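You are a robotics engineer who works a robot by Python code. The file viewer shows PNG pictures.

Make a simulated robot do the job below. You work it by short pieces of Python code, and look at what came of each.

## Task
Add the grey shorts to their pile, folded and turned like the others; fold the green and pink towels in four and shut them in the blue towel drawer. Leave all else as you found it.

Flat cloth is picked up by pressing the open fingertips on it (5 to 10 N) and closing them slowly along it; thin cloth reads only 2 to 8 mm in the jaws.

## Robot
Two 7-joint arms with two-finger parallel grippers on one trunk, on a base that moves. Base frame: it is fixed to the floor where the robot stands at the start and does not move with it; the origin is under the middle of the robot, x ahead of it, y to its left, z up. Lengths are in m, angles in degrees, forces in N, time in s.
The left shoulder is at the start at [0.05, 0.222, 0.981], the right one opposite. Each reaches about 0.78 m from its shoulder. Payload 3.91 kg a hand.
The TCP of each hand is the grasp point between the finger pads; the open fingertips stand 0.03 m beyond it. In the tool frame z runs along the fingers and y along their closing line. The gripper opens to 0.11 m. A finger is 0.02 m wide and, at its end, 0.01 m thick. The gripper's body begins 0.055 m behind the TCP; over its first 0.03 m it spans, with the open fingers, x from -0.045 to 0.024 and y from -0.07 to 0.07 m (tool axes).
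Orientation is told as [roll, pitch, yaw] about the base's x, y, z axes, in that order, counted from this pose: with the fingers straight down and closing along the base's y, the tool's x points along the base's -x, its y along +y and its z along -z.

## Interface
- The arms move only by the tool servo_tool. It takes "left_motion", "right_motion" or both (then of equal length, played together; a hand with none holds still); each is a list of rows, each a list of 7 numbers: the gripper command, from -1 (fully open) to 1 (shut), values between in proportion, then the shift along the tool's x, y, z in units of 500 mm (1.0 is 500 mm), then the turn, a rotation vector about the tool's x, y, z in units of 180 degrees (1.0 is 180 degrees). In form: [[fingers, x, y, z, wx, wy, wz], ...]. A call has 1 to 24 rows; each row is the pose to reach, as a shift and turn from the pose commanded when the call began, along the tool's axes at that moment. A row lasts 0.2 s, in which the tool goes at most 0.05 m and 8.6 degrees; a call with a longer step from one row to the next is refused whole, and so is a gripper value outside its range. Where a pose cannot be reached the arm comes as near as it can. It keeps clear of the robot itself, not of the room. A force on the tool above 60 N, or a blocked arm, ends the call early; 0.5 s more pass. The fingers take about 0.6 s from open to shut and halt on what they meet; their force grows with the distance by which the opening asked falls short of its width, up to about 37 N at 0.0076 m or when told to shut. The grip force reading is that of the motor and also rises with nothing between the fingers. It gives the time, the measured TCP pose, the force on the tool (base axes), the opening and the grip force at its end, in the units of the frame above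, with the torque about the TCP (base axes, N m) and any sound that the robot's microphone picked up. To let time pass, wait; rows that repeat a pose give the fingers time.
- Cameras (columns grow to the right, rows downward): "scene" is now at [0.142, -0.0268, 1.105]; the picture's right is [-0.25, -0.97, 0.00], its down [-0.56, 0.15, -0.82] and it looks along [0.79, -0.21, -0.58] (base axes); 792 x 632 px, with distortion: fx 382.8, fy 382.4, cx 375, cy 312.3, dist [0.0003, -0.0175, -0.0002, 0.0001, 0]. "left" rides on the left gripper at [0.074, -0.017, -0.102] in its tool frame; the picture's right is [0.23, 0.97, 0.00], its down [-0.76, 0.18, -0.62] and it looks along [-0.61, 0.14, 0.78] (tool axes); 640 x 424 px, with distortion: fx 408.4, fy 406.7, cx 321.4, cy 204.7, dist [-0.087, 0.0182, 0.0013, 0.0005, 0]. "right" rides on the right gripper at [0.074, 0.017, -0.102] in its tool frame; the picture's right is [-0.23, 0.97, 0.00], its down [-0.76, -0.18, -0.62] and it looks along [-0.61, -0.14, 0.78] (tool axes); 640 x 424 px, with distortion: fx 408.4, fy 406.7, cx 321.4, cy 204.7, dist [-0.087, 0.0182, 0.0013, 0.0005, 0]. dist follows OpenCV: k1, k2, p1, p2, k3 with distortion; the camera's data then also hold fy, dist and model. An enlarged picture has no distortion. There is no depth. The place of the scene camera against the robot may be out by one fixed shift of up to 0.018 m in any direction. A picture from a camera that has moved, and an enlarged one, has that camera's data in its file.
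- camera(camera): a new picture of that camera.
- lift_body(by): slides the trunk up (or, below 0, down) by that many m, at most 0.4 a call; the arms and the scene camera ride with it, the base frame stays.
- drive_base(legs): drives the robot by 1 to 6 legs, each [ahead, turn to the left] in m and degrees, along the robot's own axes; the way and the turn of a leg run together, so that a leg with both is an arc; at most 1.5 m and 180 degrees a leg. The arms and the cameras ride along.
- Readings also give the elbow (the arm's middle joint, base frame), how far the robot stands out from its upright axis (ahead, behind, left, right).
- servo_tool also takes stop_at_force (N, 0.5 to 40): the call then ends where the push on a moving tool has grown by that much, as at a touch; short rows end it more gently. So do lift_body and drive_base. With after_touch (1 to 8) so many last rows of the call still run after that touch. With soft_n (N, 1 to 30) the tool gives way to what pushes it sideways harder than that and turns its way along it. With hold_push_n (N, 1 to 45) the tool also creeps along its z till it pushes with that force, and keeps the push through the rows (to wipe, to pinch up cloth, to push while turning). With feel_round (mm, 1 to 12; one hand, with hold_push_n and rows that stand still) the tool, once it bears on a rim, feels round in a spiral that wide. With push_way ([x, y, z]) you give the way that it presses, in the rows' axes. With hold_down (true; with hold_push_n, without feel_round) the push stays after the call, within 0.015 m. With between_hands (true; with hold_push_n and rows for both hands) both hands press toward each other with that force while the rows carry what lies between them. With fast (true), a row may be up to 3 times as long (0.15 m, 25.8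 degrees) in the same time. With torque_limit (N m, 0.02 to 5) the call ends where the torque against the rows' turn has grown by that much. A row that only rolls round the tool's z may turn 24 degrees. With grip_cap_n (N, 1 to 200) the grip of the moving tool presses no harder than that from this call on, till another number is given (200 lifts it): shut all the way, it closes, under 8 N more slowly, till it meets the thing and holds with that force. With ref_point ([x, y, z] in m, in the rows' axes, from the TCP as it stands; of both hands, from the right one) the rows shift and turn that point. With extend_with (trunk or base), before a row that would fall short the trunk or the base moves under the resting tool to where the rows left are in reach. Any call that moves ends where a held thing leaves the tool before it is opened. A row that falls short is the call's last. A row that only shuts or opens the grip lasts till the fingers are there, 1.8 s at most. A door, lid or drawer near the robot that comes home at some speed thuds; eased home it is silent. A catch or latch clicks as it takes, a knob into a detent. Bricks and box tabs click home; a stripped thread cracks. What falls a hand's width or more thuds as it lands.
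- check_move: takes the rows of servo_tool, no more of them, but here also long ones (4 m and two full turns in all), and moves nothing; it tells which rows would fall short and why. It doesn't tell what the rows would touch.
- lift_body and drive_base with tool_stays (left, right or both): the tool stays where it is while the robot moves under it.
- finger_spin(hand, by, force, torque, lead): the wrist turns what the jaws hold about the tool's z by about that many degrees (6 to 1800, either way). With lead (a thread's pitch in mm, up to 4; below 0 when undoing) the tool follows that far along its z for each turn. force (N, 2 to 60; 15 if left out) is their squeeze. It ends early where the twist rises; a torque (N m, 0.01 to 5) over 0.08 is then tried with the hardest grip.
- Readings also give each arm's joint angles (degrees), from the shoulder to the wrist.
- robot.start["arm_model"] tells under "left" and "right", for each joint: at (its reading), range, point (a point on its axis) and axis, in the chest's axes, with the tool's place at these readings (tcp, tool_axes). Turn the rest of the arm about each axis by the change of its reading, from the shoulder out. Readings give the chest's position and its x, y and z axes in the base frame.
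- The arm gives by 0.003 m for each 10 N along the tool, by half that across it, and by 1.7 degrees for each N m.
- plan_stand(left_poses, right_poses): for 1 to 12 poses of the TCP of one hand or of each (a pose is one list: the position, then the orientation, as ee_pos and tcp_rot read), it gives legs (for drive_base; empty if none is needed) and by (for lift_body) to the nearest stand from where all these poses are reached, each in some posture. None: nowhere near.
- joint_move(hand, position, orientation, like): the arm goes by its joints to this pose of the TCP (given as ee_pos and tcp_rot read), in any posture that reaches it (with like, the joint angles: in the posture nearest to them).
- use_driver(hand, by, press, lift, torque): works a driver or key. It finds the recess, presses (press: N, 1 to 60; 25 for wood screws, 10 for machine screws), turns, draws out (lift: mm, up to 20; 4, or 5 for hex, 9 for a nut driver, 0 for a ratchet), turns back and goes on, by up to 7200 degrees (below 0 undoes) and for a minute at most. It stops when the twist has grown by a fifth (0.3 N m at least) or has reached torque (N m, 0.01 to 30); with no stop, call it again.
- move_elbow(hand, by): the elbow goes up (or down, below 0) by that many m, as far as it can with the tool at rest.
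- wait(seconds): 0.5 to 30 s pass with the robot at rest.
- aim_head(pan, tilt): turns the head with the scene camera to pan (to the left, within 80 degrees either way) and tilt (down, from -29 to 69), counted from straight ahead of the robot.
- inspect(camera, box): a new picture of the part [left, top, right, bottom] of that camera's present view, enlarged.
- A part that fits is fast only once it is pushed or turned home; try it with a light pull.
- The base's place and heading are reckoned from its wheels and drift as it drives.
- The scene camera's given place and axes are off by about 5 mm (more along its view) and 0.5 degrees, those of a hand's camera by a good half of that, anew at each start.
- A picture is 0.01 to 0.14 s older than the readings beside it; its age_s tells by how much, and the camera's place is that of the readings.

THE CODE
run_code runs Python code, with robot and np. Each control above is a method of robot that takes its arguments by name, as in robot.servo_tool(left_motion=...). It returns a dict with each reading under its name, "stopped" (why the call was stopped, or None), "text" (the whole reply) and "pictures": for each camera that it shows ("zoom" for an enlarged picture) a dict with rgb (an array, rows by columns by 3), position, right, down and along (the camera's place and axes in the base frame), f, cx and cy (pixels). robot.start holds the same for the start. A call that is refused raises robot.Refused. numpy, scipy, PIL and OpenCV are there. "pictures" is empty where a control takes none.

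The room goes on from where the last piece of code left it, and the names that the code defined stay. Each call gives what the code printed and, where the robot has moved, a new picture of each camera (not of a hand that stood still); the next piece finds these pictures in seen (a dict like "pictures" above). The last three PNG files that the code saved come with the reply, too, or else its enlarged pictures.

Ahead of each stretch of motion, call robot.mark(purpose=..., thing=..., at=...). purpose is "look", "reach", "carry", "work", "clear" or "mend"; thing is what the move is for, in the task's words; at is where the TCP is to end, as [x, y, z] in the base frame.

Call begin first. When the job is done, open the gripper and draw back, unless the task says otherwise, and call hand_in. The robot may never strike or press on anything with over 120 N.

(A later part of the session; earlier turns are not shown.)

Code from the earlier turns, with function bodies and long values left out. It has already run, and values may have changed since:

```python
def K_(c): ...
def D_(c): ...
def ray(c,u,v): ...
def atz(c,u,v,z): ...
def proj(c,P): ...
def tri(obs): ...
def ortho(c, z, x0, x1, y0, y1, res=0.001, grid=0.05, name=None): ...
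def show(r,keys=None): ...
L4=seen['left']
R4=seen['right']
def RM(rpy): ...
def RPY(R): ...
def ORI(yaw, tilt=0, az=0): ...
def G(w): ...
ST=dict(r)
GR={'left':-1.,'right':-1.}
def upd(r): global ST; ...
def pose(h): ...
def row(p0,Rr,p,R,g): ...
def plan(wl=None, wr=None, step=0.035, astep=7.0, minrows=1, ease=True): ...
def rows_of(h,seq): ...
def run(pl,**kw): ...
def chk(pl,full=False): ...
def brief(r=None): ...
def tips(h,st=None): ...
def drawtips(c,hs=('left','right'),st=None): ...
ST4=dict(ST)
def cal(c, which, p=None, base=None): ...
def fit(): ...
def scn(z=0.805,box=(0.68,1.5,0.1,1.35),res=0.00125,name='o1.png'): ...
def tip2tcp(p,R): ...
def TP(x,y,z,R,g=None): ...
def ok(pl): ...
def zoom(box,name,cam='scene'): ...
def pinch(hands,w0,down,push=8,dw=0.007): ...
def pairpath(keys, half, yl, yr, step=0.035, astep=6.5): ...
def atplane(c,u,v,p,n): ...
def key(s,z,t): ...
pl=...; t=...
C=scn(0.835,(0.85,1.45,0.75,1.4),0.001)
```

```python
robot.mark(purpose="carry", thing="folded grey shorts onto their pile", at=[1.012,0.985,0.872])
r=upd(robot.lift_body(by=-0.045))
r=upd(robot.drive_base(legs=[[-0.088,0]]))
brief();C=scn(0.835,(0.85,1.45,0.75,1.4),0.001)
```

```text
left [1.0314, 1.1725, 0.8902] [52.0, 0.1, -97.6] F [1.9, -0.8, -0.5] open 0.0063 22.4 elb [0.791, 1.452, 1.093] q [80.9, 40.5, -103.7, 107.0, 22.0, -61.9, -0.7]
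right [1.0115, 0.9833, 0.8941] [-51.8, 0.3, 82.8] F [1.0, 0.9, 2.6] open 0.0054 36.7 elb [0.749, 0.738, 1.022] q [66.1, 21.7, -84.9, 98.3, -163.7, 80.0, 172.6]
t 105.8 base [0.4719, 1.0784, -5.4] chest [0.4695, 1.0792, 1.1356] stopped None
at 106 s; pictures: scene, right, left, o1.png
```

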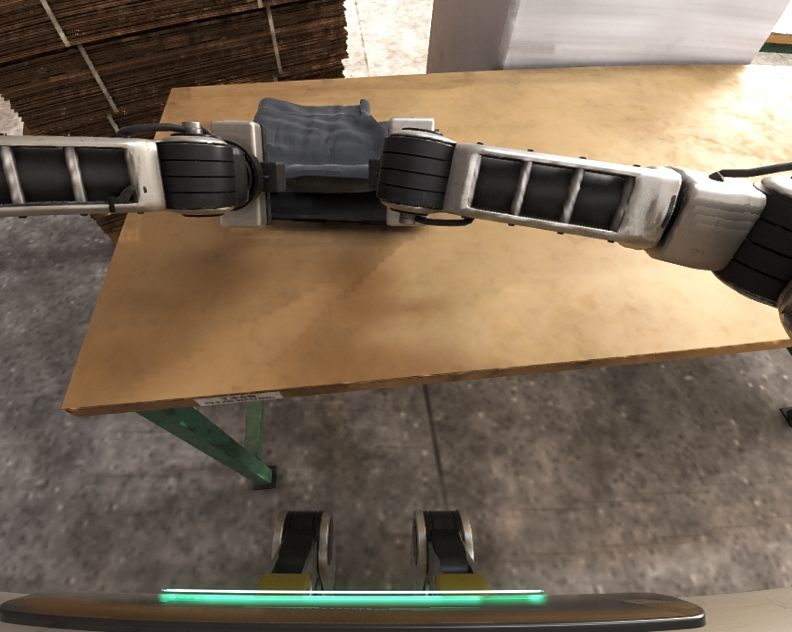

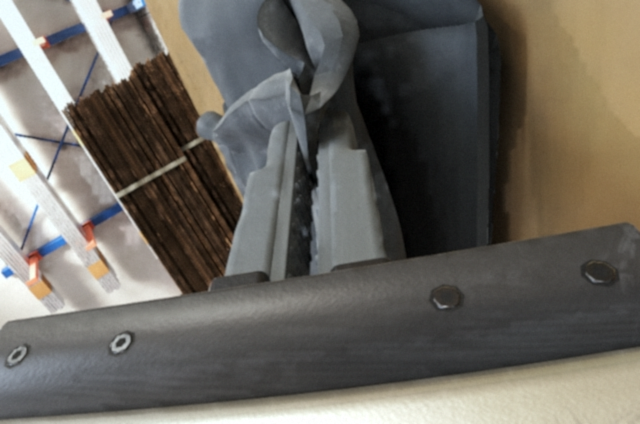

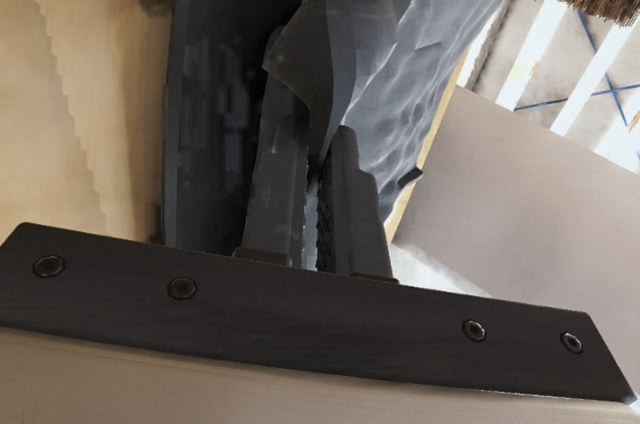

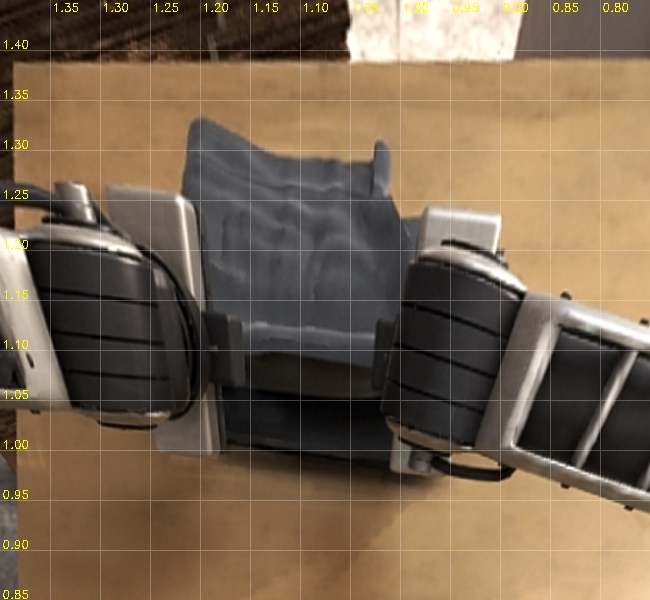

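```python
Z1=zoom([170,370,302,430],'z1.png')
r=upd(robot.lift_body(by=-0.02))
robot.mark(purpose="clear", thing="grey shorts on their pile", at=[0.93,0.99,0.875])
rows=[[G(0.026),0,0,0,0,0,0]]
r=upd(robot.servo_tool(left_motion=rows,right_motion=rows));GR['left']=GR['right']=G(0.026)
r=upd(robot.drive_base(legs=[[-0.085,0]]))
brief();C=scn(0.835,(0.85,1.45,0.75,1.4),0.001)
```

```text
left [0.946, 1.1805, 0.8703] [52.0, 0.2, -97.7] F [1.9, 0.9, -0.2] open 0.0264 0.1 elb [0.705, 1.46, 1.073] q [80.5, 40.6, -103.5, 106.8, 21.7, -61.9, -0.7]
right [0.9256, 0.9908, 0.8743] [-51.9, 0.3, 82.7] F [1.0, -2.1, 2.9] open 0.0264 0.0 elb [0.663, 0.746, 1.003] q [65.9, 21.7, -84.8, 98.2, -164.0, 80.0, 172.6]
t 113.4 base [0.3871, 1.0891, -5.3] chest [0.3837, 1.0873, 1.1172] stopped None
at 113 s; pictures: scene, right, left, z1.png, o1.png
```

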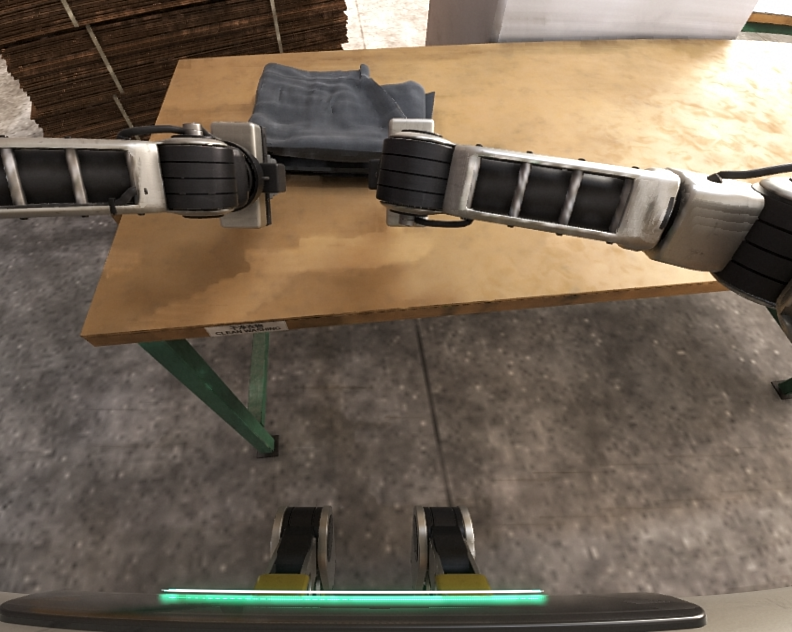

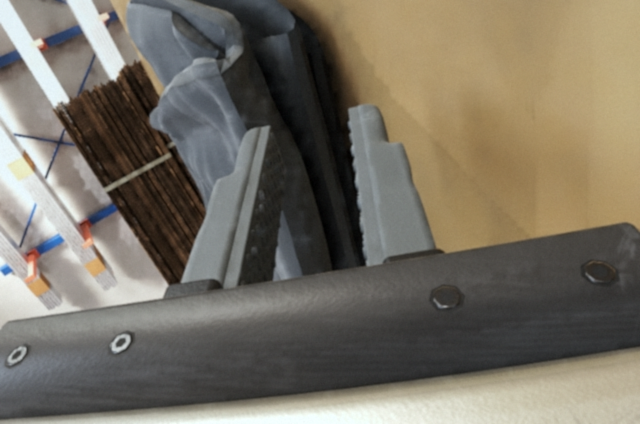

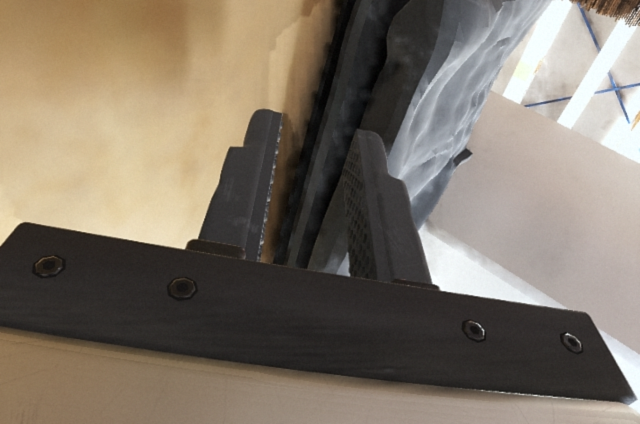

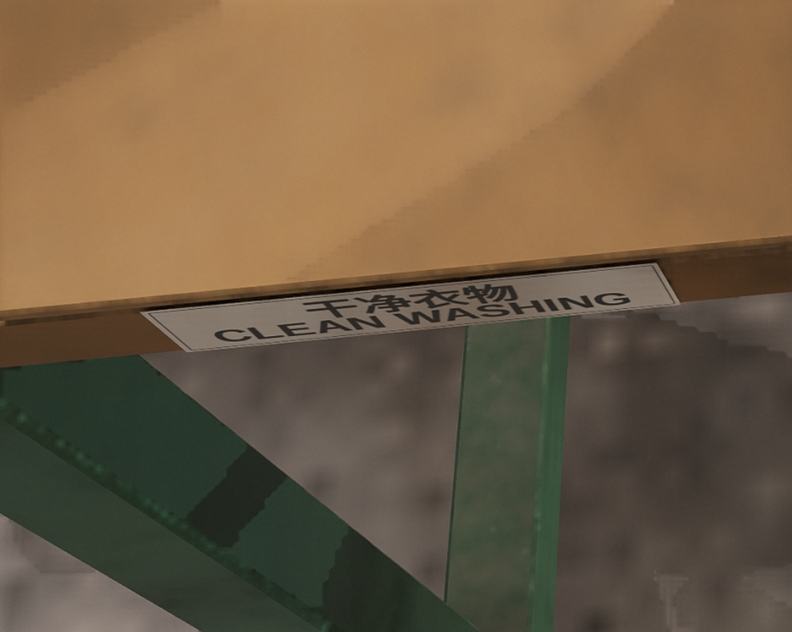

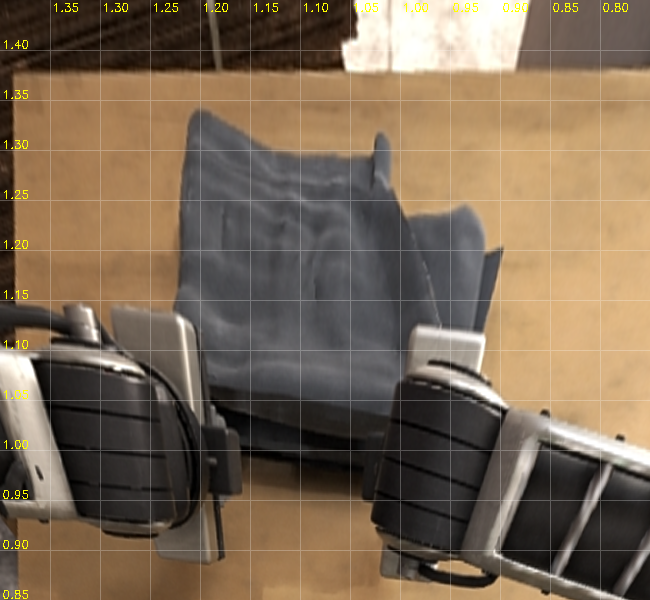

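```python
robot.mark(purpose="clear", thing="grey shorts on their pile", at=[0.83,0.86,0.97])
r=upd(robot.lift_body(by=0.07))
def B2W(x,y,z):
    bx,by=ST['chest position'][:2];h=np.radians(ST['robot x, y, heading'][2])
    return [bx+x*np.cos(h)-y*np.sin(h),by+x*np.sin(h)+y*np.cos(h),z]
hd=ST['robot x, y, heading'][2]
pl=plan([(B2W(0.50,0.16,0.96),ORI(hd-90,25,hd),G(0.04)),(B2W(0.45,0.2,0.96),ORI(hd-90,8,hd),G(0.04)),(B2W(0.43,0.21,0.96),ORI(hd-90),G(0.04))],
        [(B2W(0.50,-0.16,0.97),ORI(hd+135,25,hd),G(0.04)),(B2W(0.45,-0.2,0.965),ORI(hd+205,8,hd),G(0.04)),(B2W(0.43,-0.21,0.96),ORI(hd-90),G(0.04))],astep=8)
if ok(pl):
    r=run(pl);brief();C=scn(0.835,(0.85,1.45,0.75,1.4),0.001);Z1=zoom([230,60,470,220],'z1.png')
```

```text
25 rows; right hand would fall short: row 24 (row 24: joint 5, 7 at its end (1 is at the shoulder); short by 0.002 m and 179.0 degrees; another posture of the arm reaches the last pose; with extend_with the robot looks for a place from which the rows are in reach)
at 115 s; pictures: scene, right, left
```

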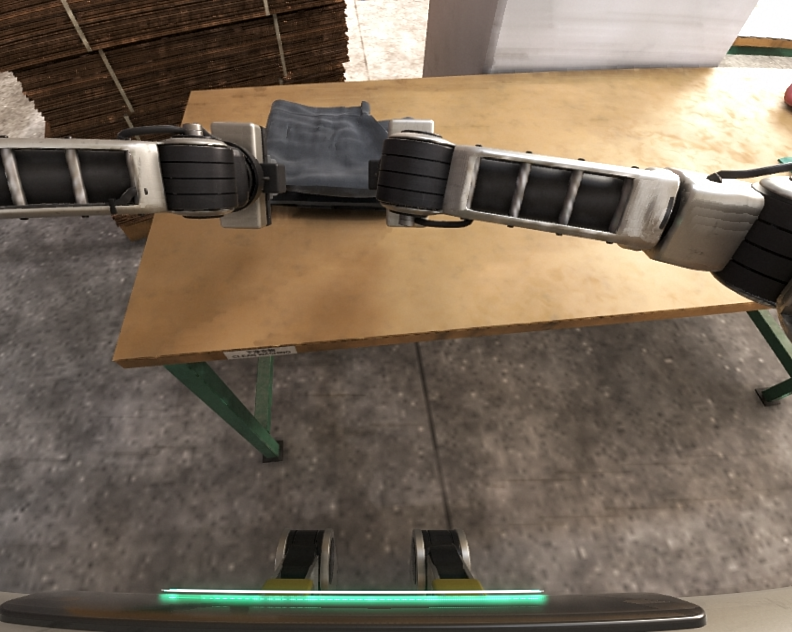

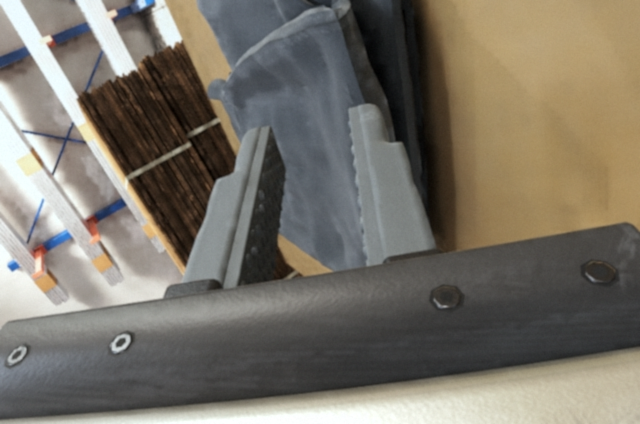

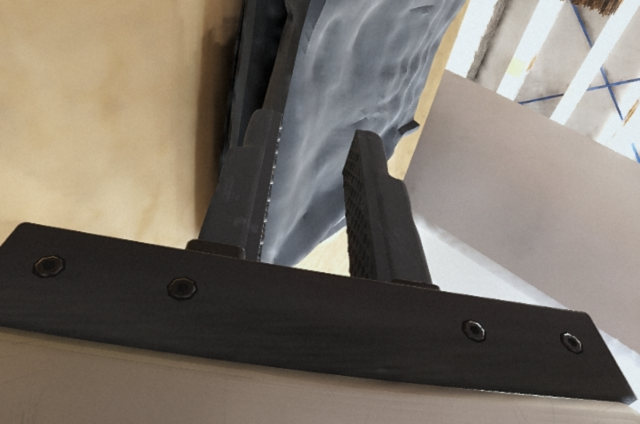

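```python
r=run(pl);brief();C=scn(0.835,(0.85,1.45,0.75,1.4),0.001);Z1=zoom([240,70,460,230],'z1.png')
```

```text
left [0.8316, 1.2574, 0.9598] [-0.1, -0.1, -95.3] F [-0.8, 0.6, -0.7] open 0.0403 0.1 elb [0.679, 1.5, 1.188] q [90.8, 50.3, -98.2, 106.6, 88.5, -82.5, -33.6]
right [0.7926, 0.8389, 0.9605] [-0.2, -0.4, -95.0] F [0.0, -0.1, -0.1] open 0.0405 0.1 elb [0.599, 0.629, 1.178] q [87.7, 49.6, -94.1, 106.2, -93.1, 85.3, -33.7]
t 120.8 base [0.3867, 1.0892, -5.3] chest [0.3835, 1.0875, 1.1875] stopped None
at 121 s; pictures: scene, right, left, o1.png, z1.png
```

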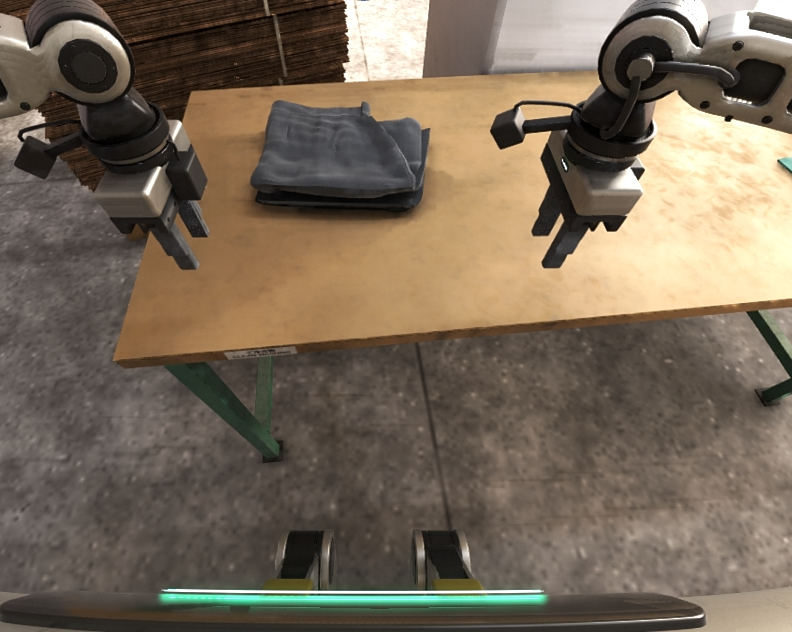

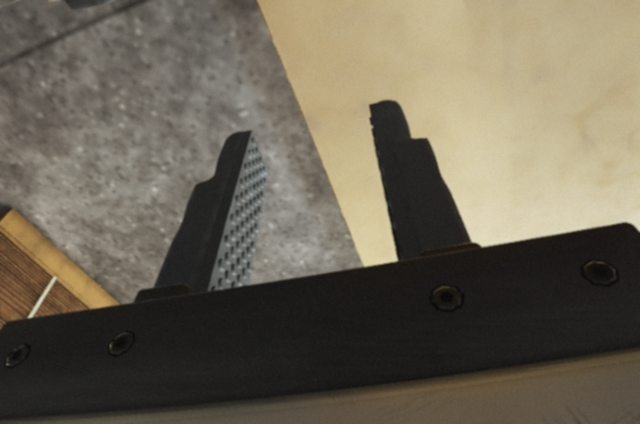

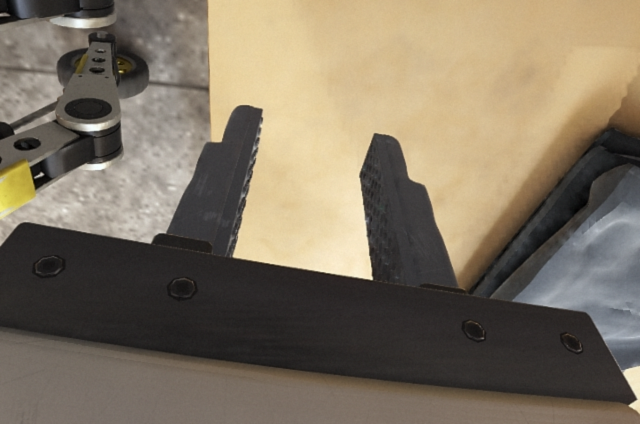

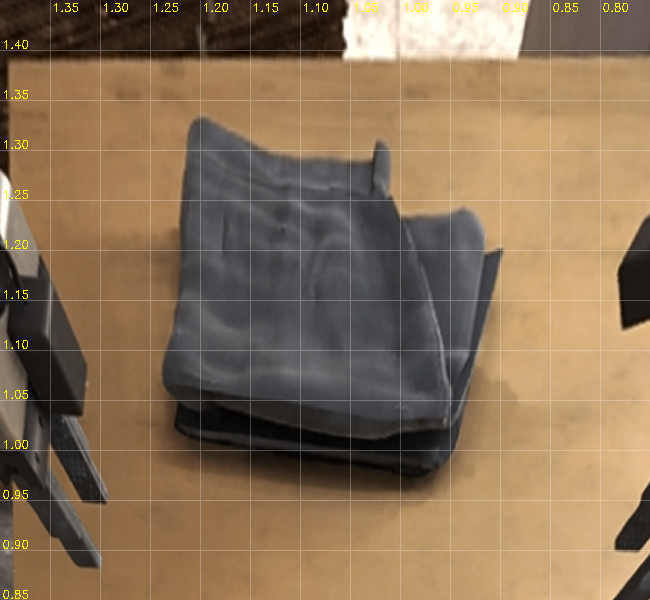

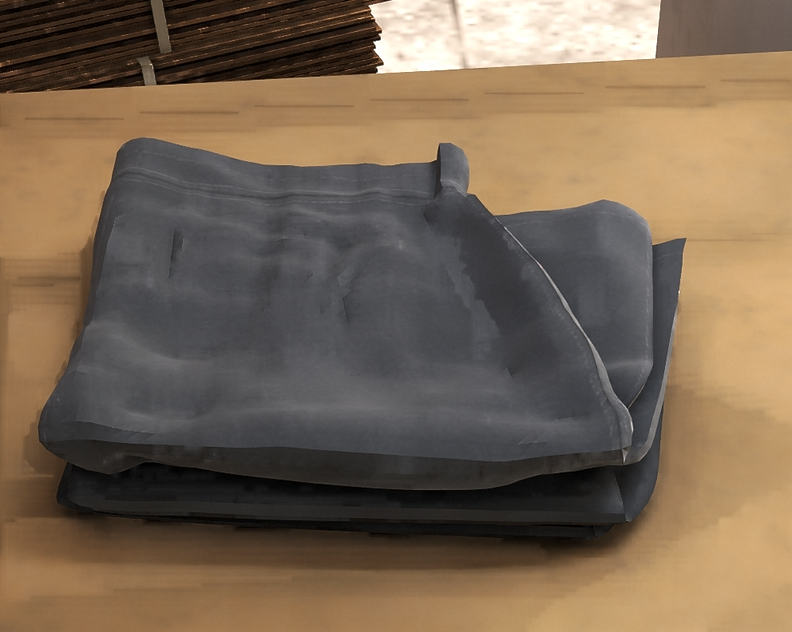

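```python
robot.mark(purpose="reach", thing="green towel", at=[0.93,-0.15,0.96])
r=upd(robot.drive_base(legs=[[0,-83],[0.975,0],[0.09,88],[0.03,0]]));brief();C=scn(0.805,(0.68,1.5,-0.45,0.65),0.001)
```

```text
left [0.9506, 0.2736, 0.9594] [0.0, -0.1, -90.3] F [-1.0, 0.7, 1.2] open 0.0403 0.1 elb [0.777, 0.502, 1.187] q [90.7, 50.3, -98.1, 106.7, 88.3, -82.5, -33.4]
right [0.949, -0.146, 0.9601] [-0.2, -0.3, -90.1] F [0.6, -0.5, 0.2] open 0.0405 0.0 elb [0.773, -0.373, 1.177] q [87.5, 49.7, -93.9, 106.2, -93.2, 85.2, -33.6]
t 133.7 base [0.5163, 0.0659, -0.7] chest [0.5196, 0.0656, 1.1875] stopped None
at 134 s; pictures: scene, right, left, o1.png
```

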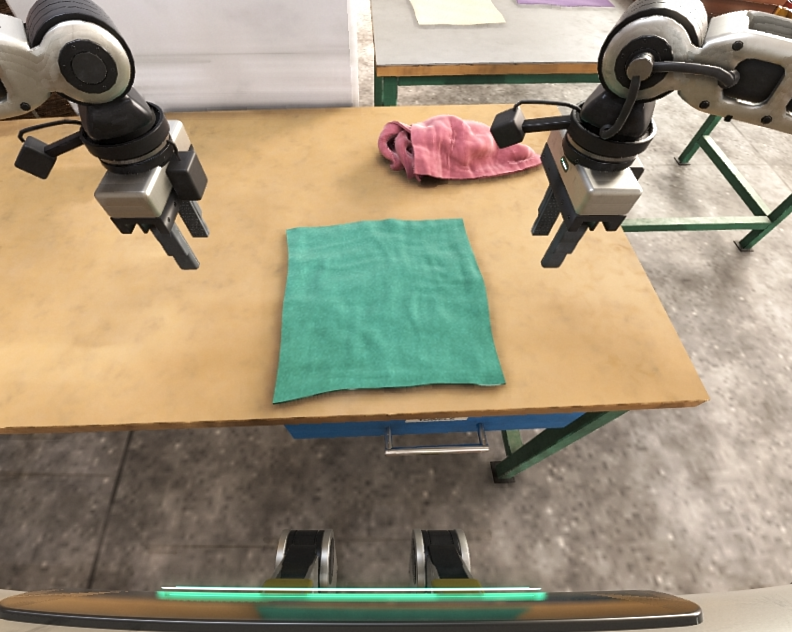

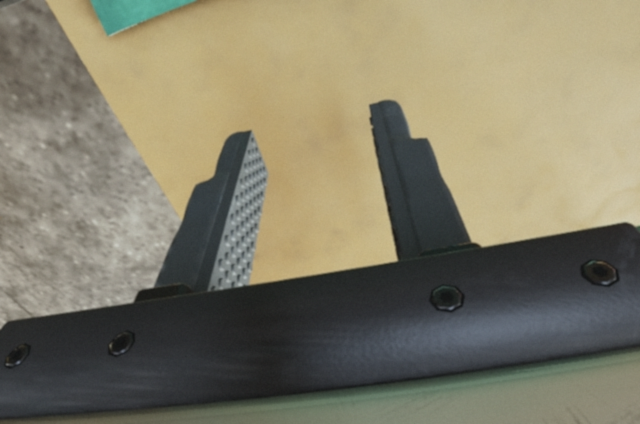

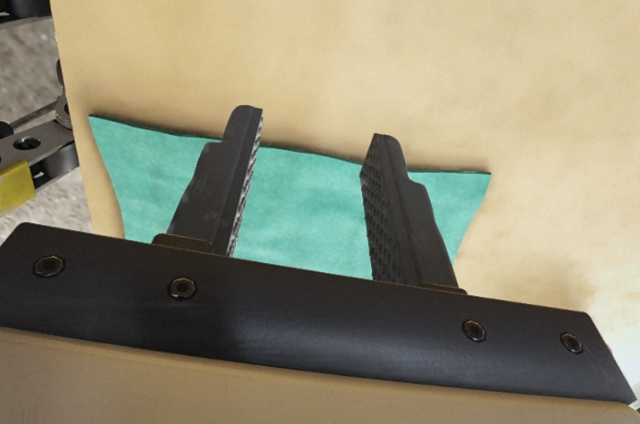

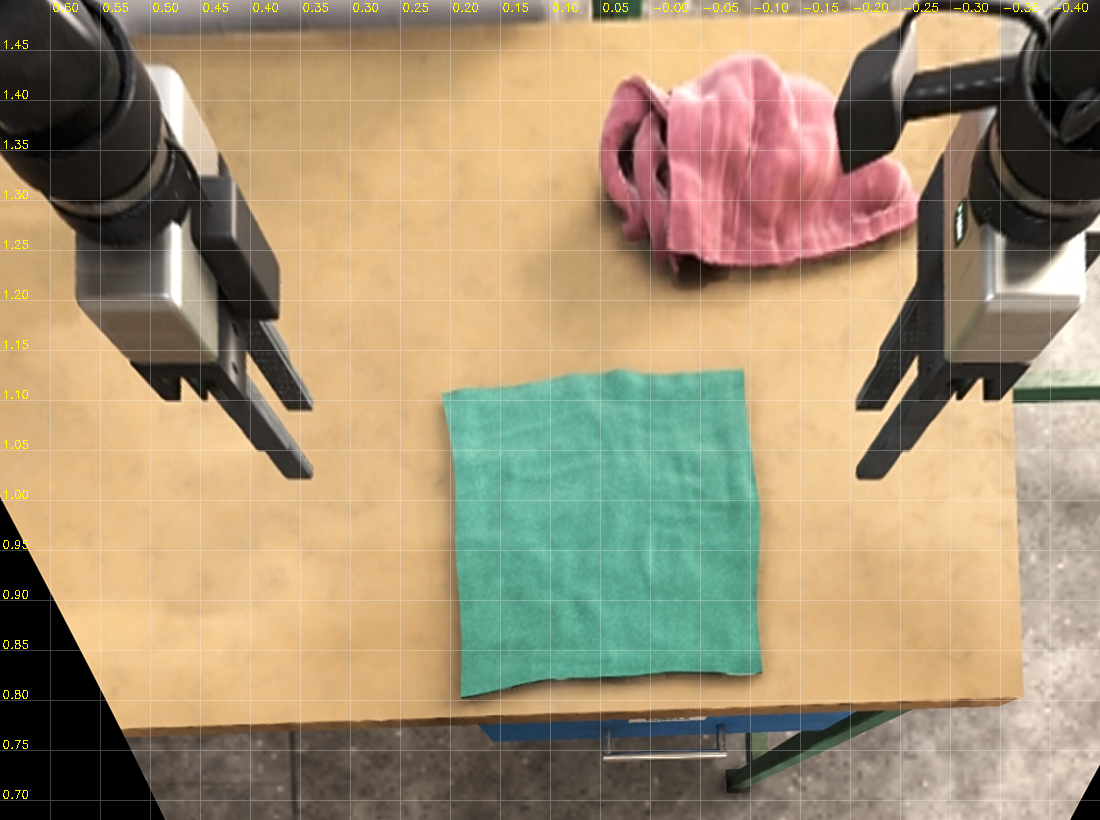

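```python
ZP1=zoom([365,95,555,205],'z1.png');ZP2=zoom([365,105,465,195],'z2.png');ZH=zoom([270,390,600,480],'z3.png')
C5=C
for nm,p in dict(fl=(287,229),fr=(463,219),nl=(273,402),nr=(506,383)).items(): print(nm,atz(C,*p,0.805))
Lc=cal(robot.camera(camera='left')['pictures']['left'],'left')
print(tri([(C,287,229),(Lc,491,174)]),tri([(C,273,402),(Lc,89,115)]))
```

```text
fl [1.1068 0.2065 0.805 ]
fr [ 1.1283 -0.0947  0.805 ]
nl [0.8043 0.1888 0.805 ]
nr [ 0.8281 -0.1128  0.805 ]
(array([1.1032, 0.2062, 0.8065]), [0.0015974206533252088, 0.0015974206533252119]) (array([0.8037, 0.1895, 0.8047]), [0.0009022130417679205, 0.0009022130417681943])
at 134 s; pictures: z1.png, z2.png, z3.png
```

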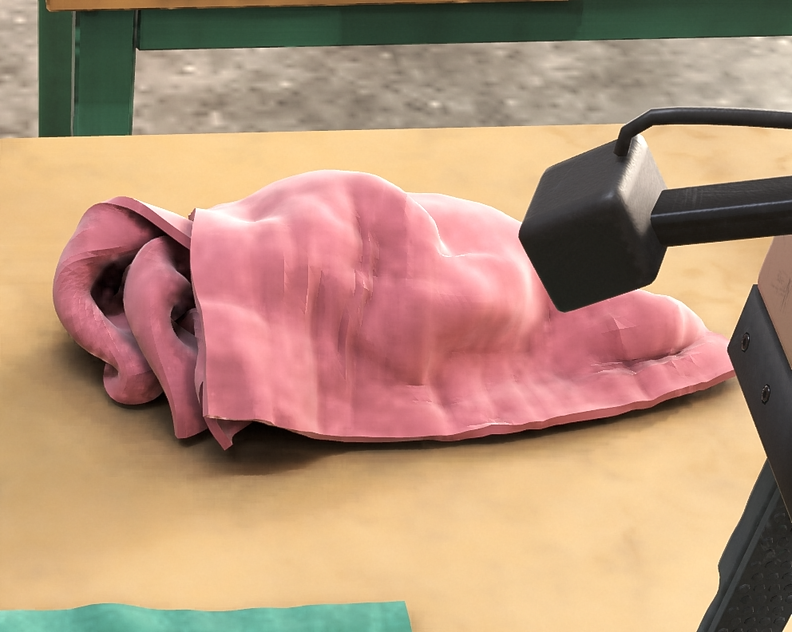

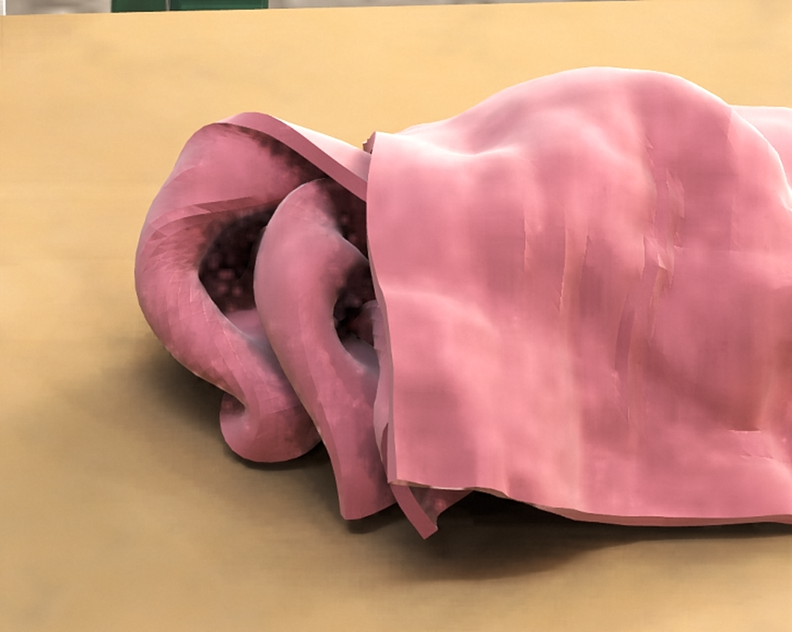

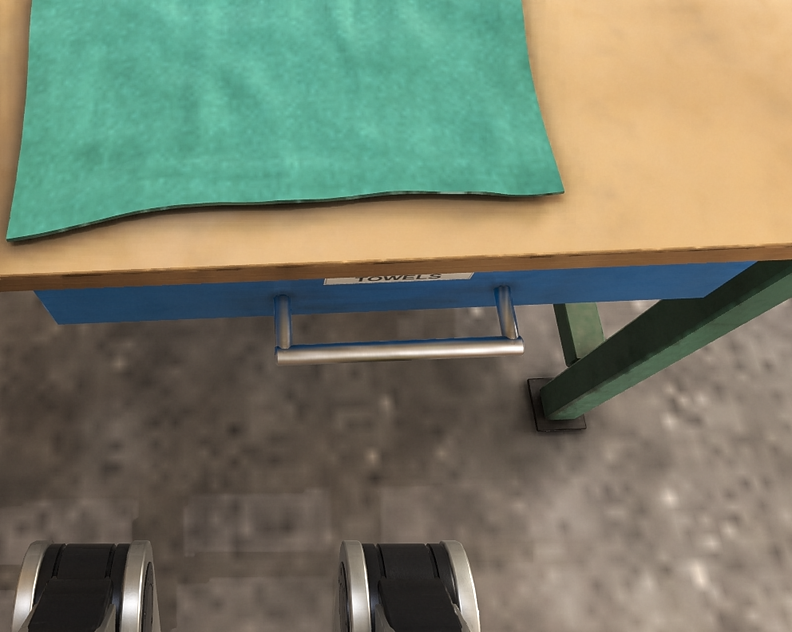

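```python
def handcam(h,p,rpy):
    R=RM(rpy);s=1 if h=='right' else -1
    R4_=RM(ST4[h+'_tcp_rot']);c=L4 if h=='left' else R4
    d=dict(c);d['position']=np.array(p)+R@(R4_.T@(np.array(c['position'])-np.array(ST4[h+'_ee_pos'])))
    for k in('right','down','along'): d[k]=R@(R4_.T@np.array(c[k]))
    return cal(d,h)
ca=handcam('left',[0.9862,0.8256,0.9695],[-35.3,1.6,-87.2])
for nm,uv,ys in[('pelvis front',(120,100),(0.06,0,-0.06)),('hip axis R',(68,165),(-0.09,-0.13)),('thigh R',(160,160),(-0.09,-0.13)),('hip L',(60,5),(0.09,0.13)),('thigh L',(175,15),(0.09,0.13)),('yellow',(40,180),(-0.1,-0.15))]:
    print(nm,[ (atplane(ca,*uv,[0,0.6155+y,0],[0,1,0])-[0.5358,0.6155,0]).round(3).tolist() for y in ys])
cb=handcam('left',[0.8308,0.8284,0.9525],[-0.7,0.2,-90])
for nm,uv in[('knee',(138,122)),('kneefront',(168,125)),('pad',(80,190)),('wheel',(135,78))]:
    print(nm,[ (atplane(cb,*uv,[0,0.6165+y,0],[0,1,0])-[0.4757,0.6165,0]).round(3).tolist() for y in (-0.09,-0.13)])
for p in[(277,356),(523,346)]: print('handle',atz(ZH,*p,0.70))
```

```text
pelvis front [[0.146, 0.06, 0.836], [0.053, 0.0, 0.775], [-0.039, -0.06, 0.714]]
hip axis R [[0.036, -0.09, 0.843], [-0.013, -0.13, 0.819]]
thigh R [[0.09, -0.09, 0.734], [0.047, -0.13, 0.699]]
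hip L [[-0.045, 0.09, 0.795], [0.065, 0.13, 0.85]]
thigh L [[0.013, 0.09, 0.662], [0.111, 0.13, 0.744]]
yellow [[0.035, -0.1, 0.881], [-0.025, -0.15, 0.857]]
knee [[0.099, -0.09, 0.434], [0.074, -0.13, 0.368]]
kneefront [[0.148, -0.09, 0.424], [0.128, -0.13, 0.357]]
pad [[0.094, -0.09, 0.633], [0.068, -0.13, 0.588]]
wheel [[0.031, -0.09, 0.266], [-0.002, -0.13, 0.183]]
handle [0.7647 0.0436 0.7   ]
handle [ 0.7698 -0.1066  0.7   ]
at 134 s; pictures: none, as the robot has not moved
```

```python
robot.mark(purpose="reach", thing="green towel (far corners)", at=[1.115,-0.073,0.85])
r=upd(robot.drive_base(legs=[[0.04,0]]))
pl=plan([TP(1.075,0.195,0.875,ORI(-86),G(0.04)),TP(1.095,0.1835,0.822,ORI(-86),G(0.04))],
        [TP(1.095,-0.083,0.875,ORI(-86),G(0.04)),TP(1.115,-0.073,0.822,ORI(-86),G(0.04))])
if ok(pl):
    r=run(pl);brief()
```

```text
7 rows; every row is in reach
left [1.0949, 0.1835, 0.8516] [0.0, -0.1, -86.3] F [-2.2, 2.2, 1.3] open 0.0403 0.0 elb [0.89, 0.369, 1.127] q [78.2, 20.0, -99.4, 64.3, 85.6, -73.1, -40.1]
right [1.1152, -0.0734, 0.852] [0.0, -0.1, -86.0] F [-0.5, -0.3, -1.0] open 0.0405 0.0 elb [0.887, -0.233, 1.118] q [76.3, 18.2, -95.2, 56.3, -95.9, 75.0, -54.9]
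t 136.7 base [0.56, 0.0647, -0.6] chest [0.5587, 0.0656, 1.1885] stopped None
at 137 s; pictures: scene, right, left
```

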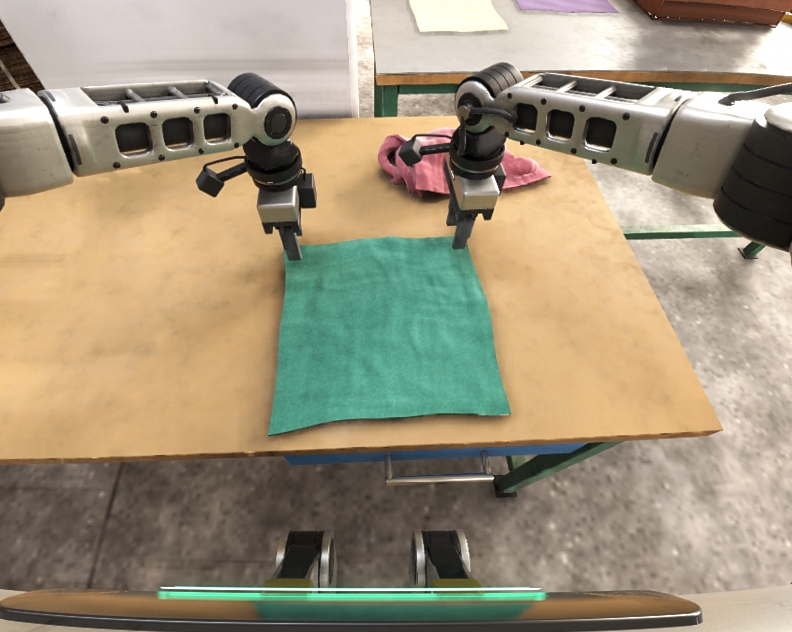

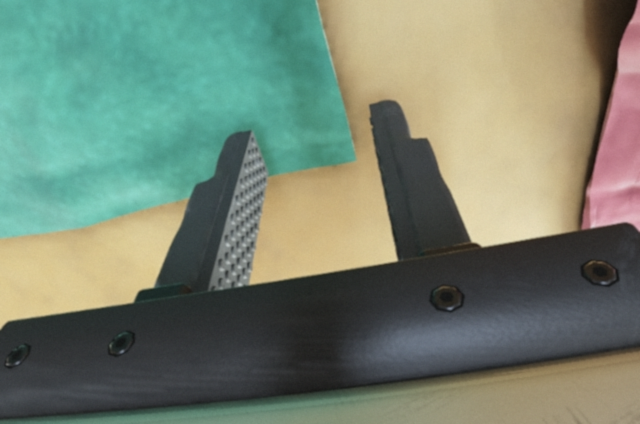

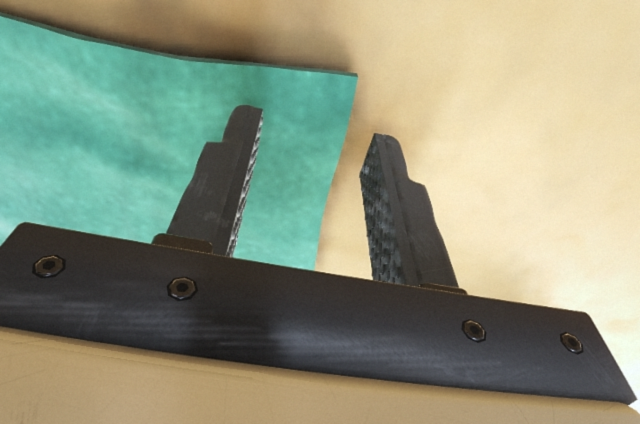

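```python
print(atz(cal(seen['left'],'left'),357,74,0.805),atz(cal(seen['right'],'right'),355,161,0.805))
robot.mark(purpose="reach", thing="green towel (far corners)", at=[1.115,-0.073,0.832])
r=pinch(['left','right'],0.04,0.015,push=7,dw=0.006)
```

```text
[1.1039 0.2074 0.805 ] [ 1.1283 -0.0953  0.805 ]
pressed left [1.0947, 0.1831, 0.8334] [-2.1, 2.2, 4.8]
pressed right [1.1149, -0.0729, 0.8331] [-1.1, -0.6, 7.6]
left [1.0941, 0.183, 0.8335] [0.0, -0.4, -85.8] F [-1.5, 0.8, 7.0] open 0.0065 4.5 elb [0.889, 0.365, 1.115] q [75.9, 19.1, -99.1, 62.1, 84.6, -71.5, -40.5]
right [1.1145, -0.0724, 0.8331] [0.1, 0.1, -85.8] F [-1.0, -0.2, 7.6] open 0.0066 7.5 elb [0.886, -0.226, 1.108] q [74.3, 16.9, -95.5, 53.6, -96.3, 73.0, -56.3]
t 146.0 base [0.56, 0.0647, -0.6] chest [0.5578, 0.0656, 1.1885] stopped None
at 146 s; pictures: scene, right, left
```

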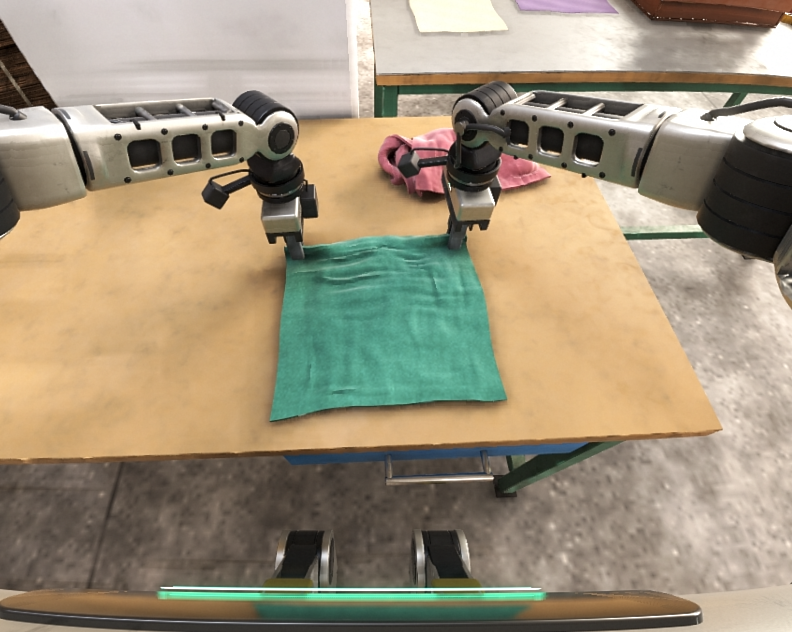

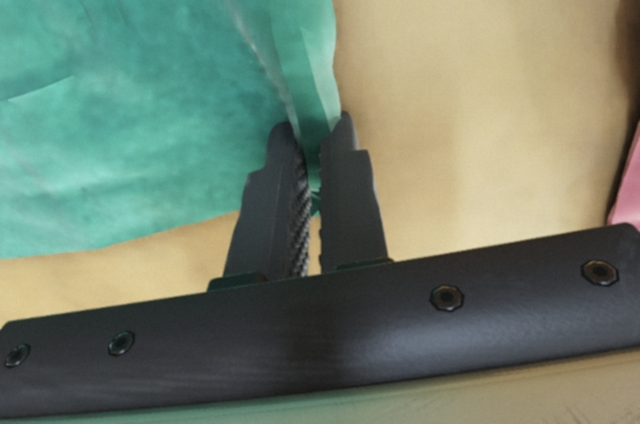

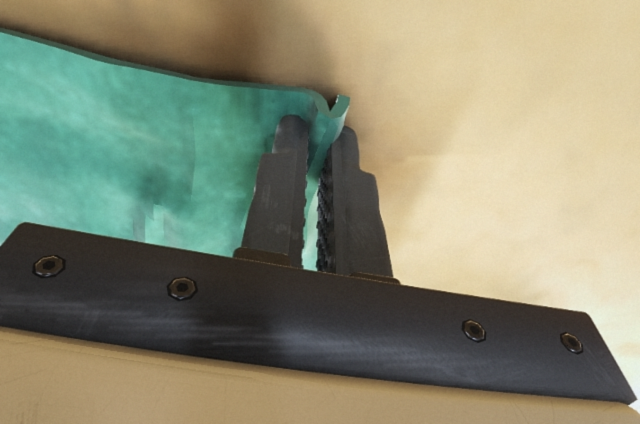

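```python
C=cal(seen['scene'],'scene')
NL=atz(C,271,420,0.805);NR=atz(C,507,399,0.805);print(NL,NR)
def tipof(h): p,R=pose(h);return p+0.03*R[:,2]
def foldkeys(p0,p1,yaw,tilts,fr,hs,az):
    return [TP(*(p0[:2]+(p1[:2]-p0[:2])*f),0.803+h,ORI(yaw,t,az),1) for f,h,t in zip(fr,hs,tilts)]
a4=np.array([np.cos(np.radians(4)),np.sin(np.radians(4)),0]);b4=np.array([-a4[1],a4[0],0])
eL=NL+0.034*a4-0.024*b4;eR=NR+0.034*a4+0.022*b4;print(eL,eR,tipof('left'),tipof('right'))
fr=[0.02,0.17,0.5,0.82,0.97];hs=[0.02,0.068,0.105,0.072,0.03];tl=[0,2,10,20,25]
pl=plan(foldkeys(tipof('left'),eL,-86,tl,fr,hs,4),foldkeys(tipof('right'),eR,-86,tl,fr,hs,4),step=0.022)
robot.mark(purpose="work", thing="fold the green towel in half", at=list(eR[:2])+[0.86])
if ok(pl):
    r=run(pl);brief();C=scn(0.805,(0.68,1.25,-0.35,0.45),0.001)
```

```text
[0.8204 0.1885 0.805 ] [ 0.8459 -0.1105  0.805 ]
[0.856  0.1669 0.805 ] [ 0.8783 -0.0862  0.805 ] [1.0941 0.1828 0.8035] [ 1.1145 -0.0723  0.8031]
16 rows; every row is in reach
left [0.8506, 0.1672, 0.8578] [25.1, 0.5, -86.0] F [1.6, 1.2, 0.8] open 0.0041 36.6 elb [0.863, 0.423, 1.104] q [73.8, 30.9, -116.7, 135.7, 32.4, -89.6, 29.0]
right [0.8732, -0.086, 0.8569] [24.7, -0.3, -86.2] F [-0.3, -0.1, 2.6] open 0.0065 7.0 elb [0.799, -0.369, 1.103] q [68.5, 48.7, -109.8, 136.8, -151.9, 79.2, 5.7]
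t 149.7 base [0.56, 0.0647, -0.6] chest [0.5589, 0.0656, 1.1867] stopped None
at 150 s; pictures: scene, right, left, o1.png
```

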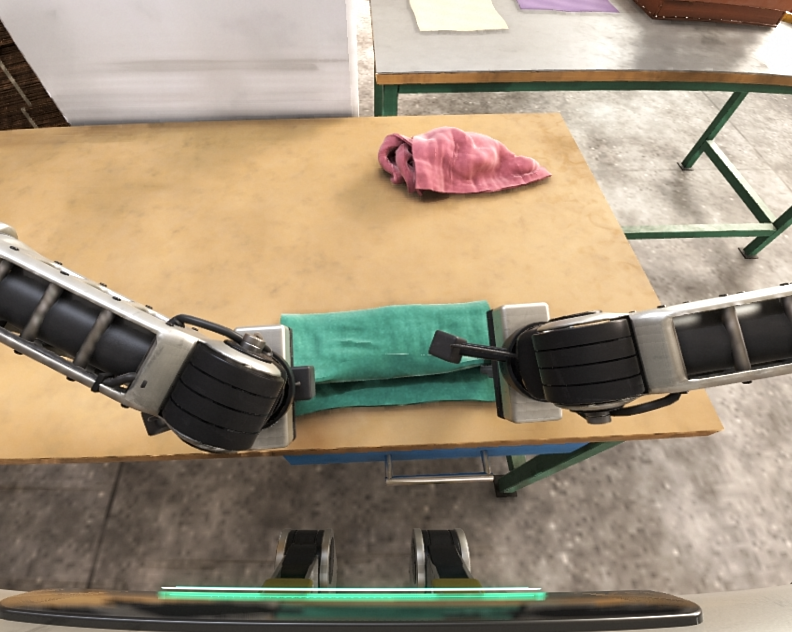

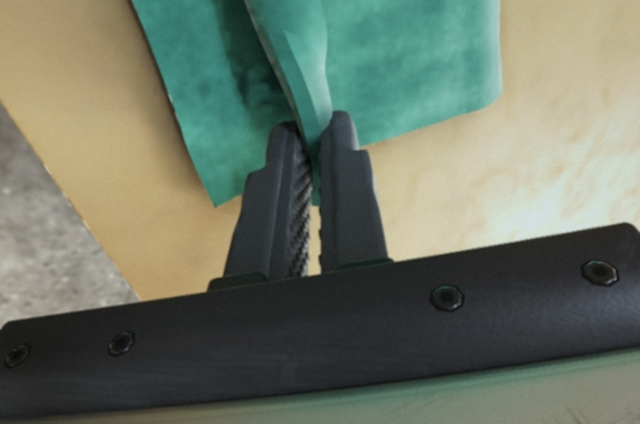

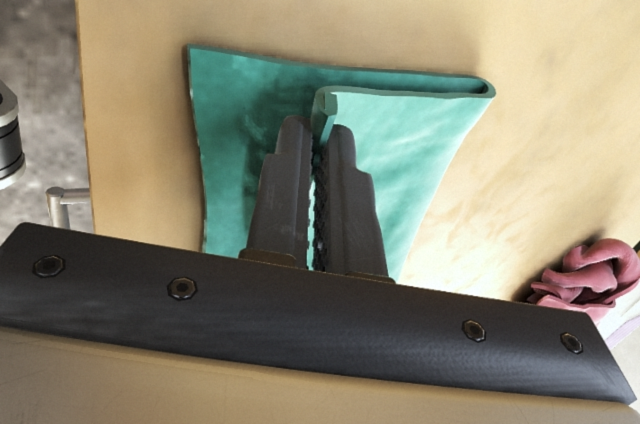

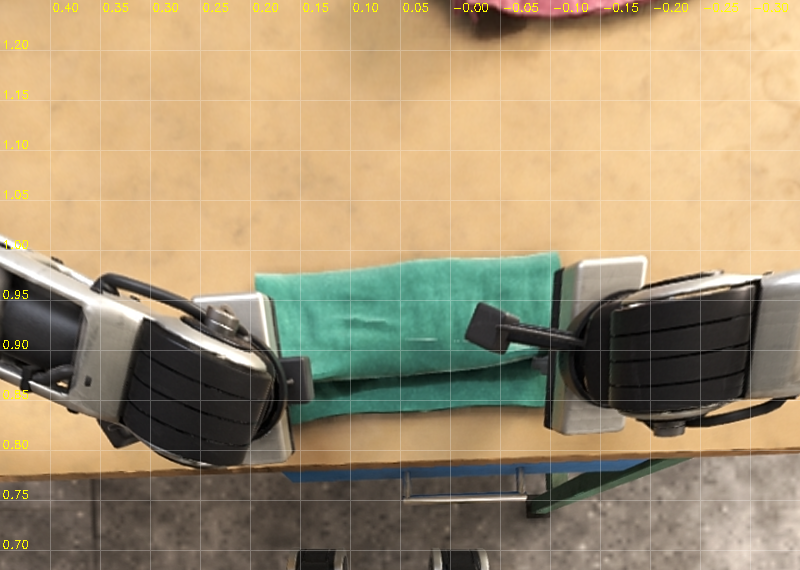

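```python
print(atz(cal(seen['left'],'left'),188,44,0.805),atz(cal(seen['right'],'right'),216,207,0.805))
def relkeys(e,u,yaw,az,t0):
    # e: tip place at release, u: way the held edge has to unroll
    return [TP(*(e+u*0.002)[:2],0.819,ORI(yaw,t0,az),1),TP(*(e+u*0.004)[:2],0.818,ORI(yaw,t0*0.7,az),1),TP(*(e+u*0.015)[:2],0.818,ORI(yaw,t0*0.3,az),G(0.028)),
            TP(*(e+u*0.03)[:2],0.816,ORI(yaw),G(0.03)),TP(*(e+u*0.058)[:2],0.816,ORI(yaw),G(0.03)),TP(*(e+u*0.062)[:2],0.875,ORI(yaw),G(0.03))]
pl=plan(relkeys(eL,-a4,-86,4,22),relkeys(eR,-a4,-86,4,22),step=0.012,astep=5)
robot.mark(purpose="clear", thing="green towel", at=[0.816,-0.09,0.905])
if ok(pl):
    r=run(pl);brief();C=scn(0.808,(0.68,1.25,-0.35,0.45),0.001)
```

```text
[0.8192 0.19   0.805 ] [ 0.8449 -0.1125  0.805 ]
14 rows; every row is in reach
left [0.7946, 0.1635, 0.9049] [0.0, -0.2, -86.1] F [-0.7, 1.4, 0.6] open 0.0309 0.1 elb [0.86, 0.442, 1.136] q [79.6, 35.4, -104.9, 139.6, 68.3, -83.1, 20.9]
right [0.816, -0.0913, 0.9044] [0.3, 0.1, -85.9] F [-1.0, 0.4, -0.6] open 0.0286 0.1 elb [0.804, -0.377, 1.14] q [77.9, 50.8, -102.3, 140.3, -112.0, 82.2, -2.6]
t 153.0 base [0.56, 0.0647, -0.6] chest [0.5588, 0.0656, 1.1868] stopped None
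at 153 s; pictures: scene, right, left, o1.png
```

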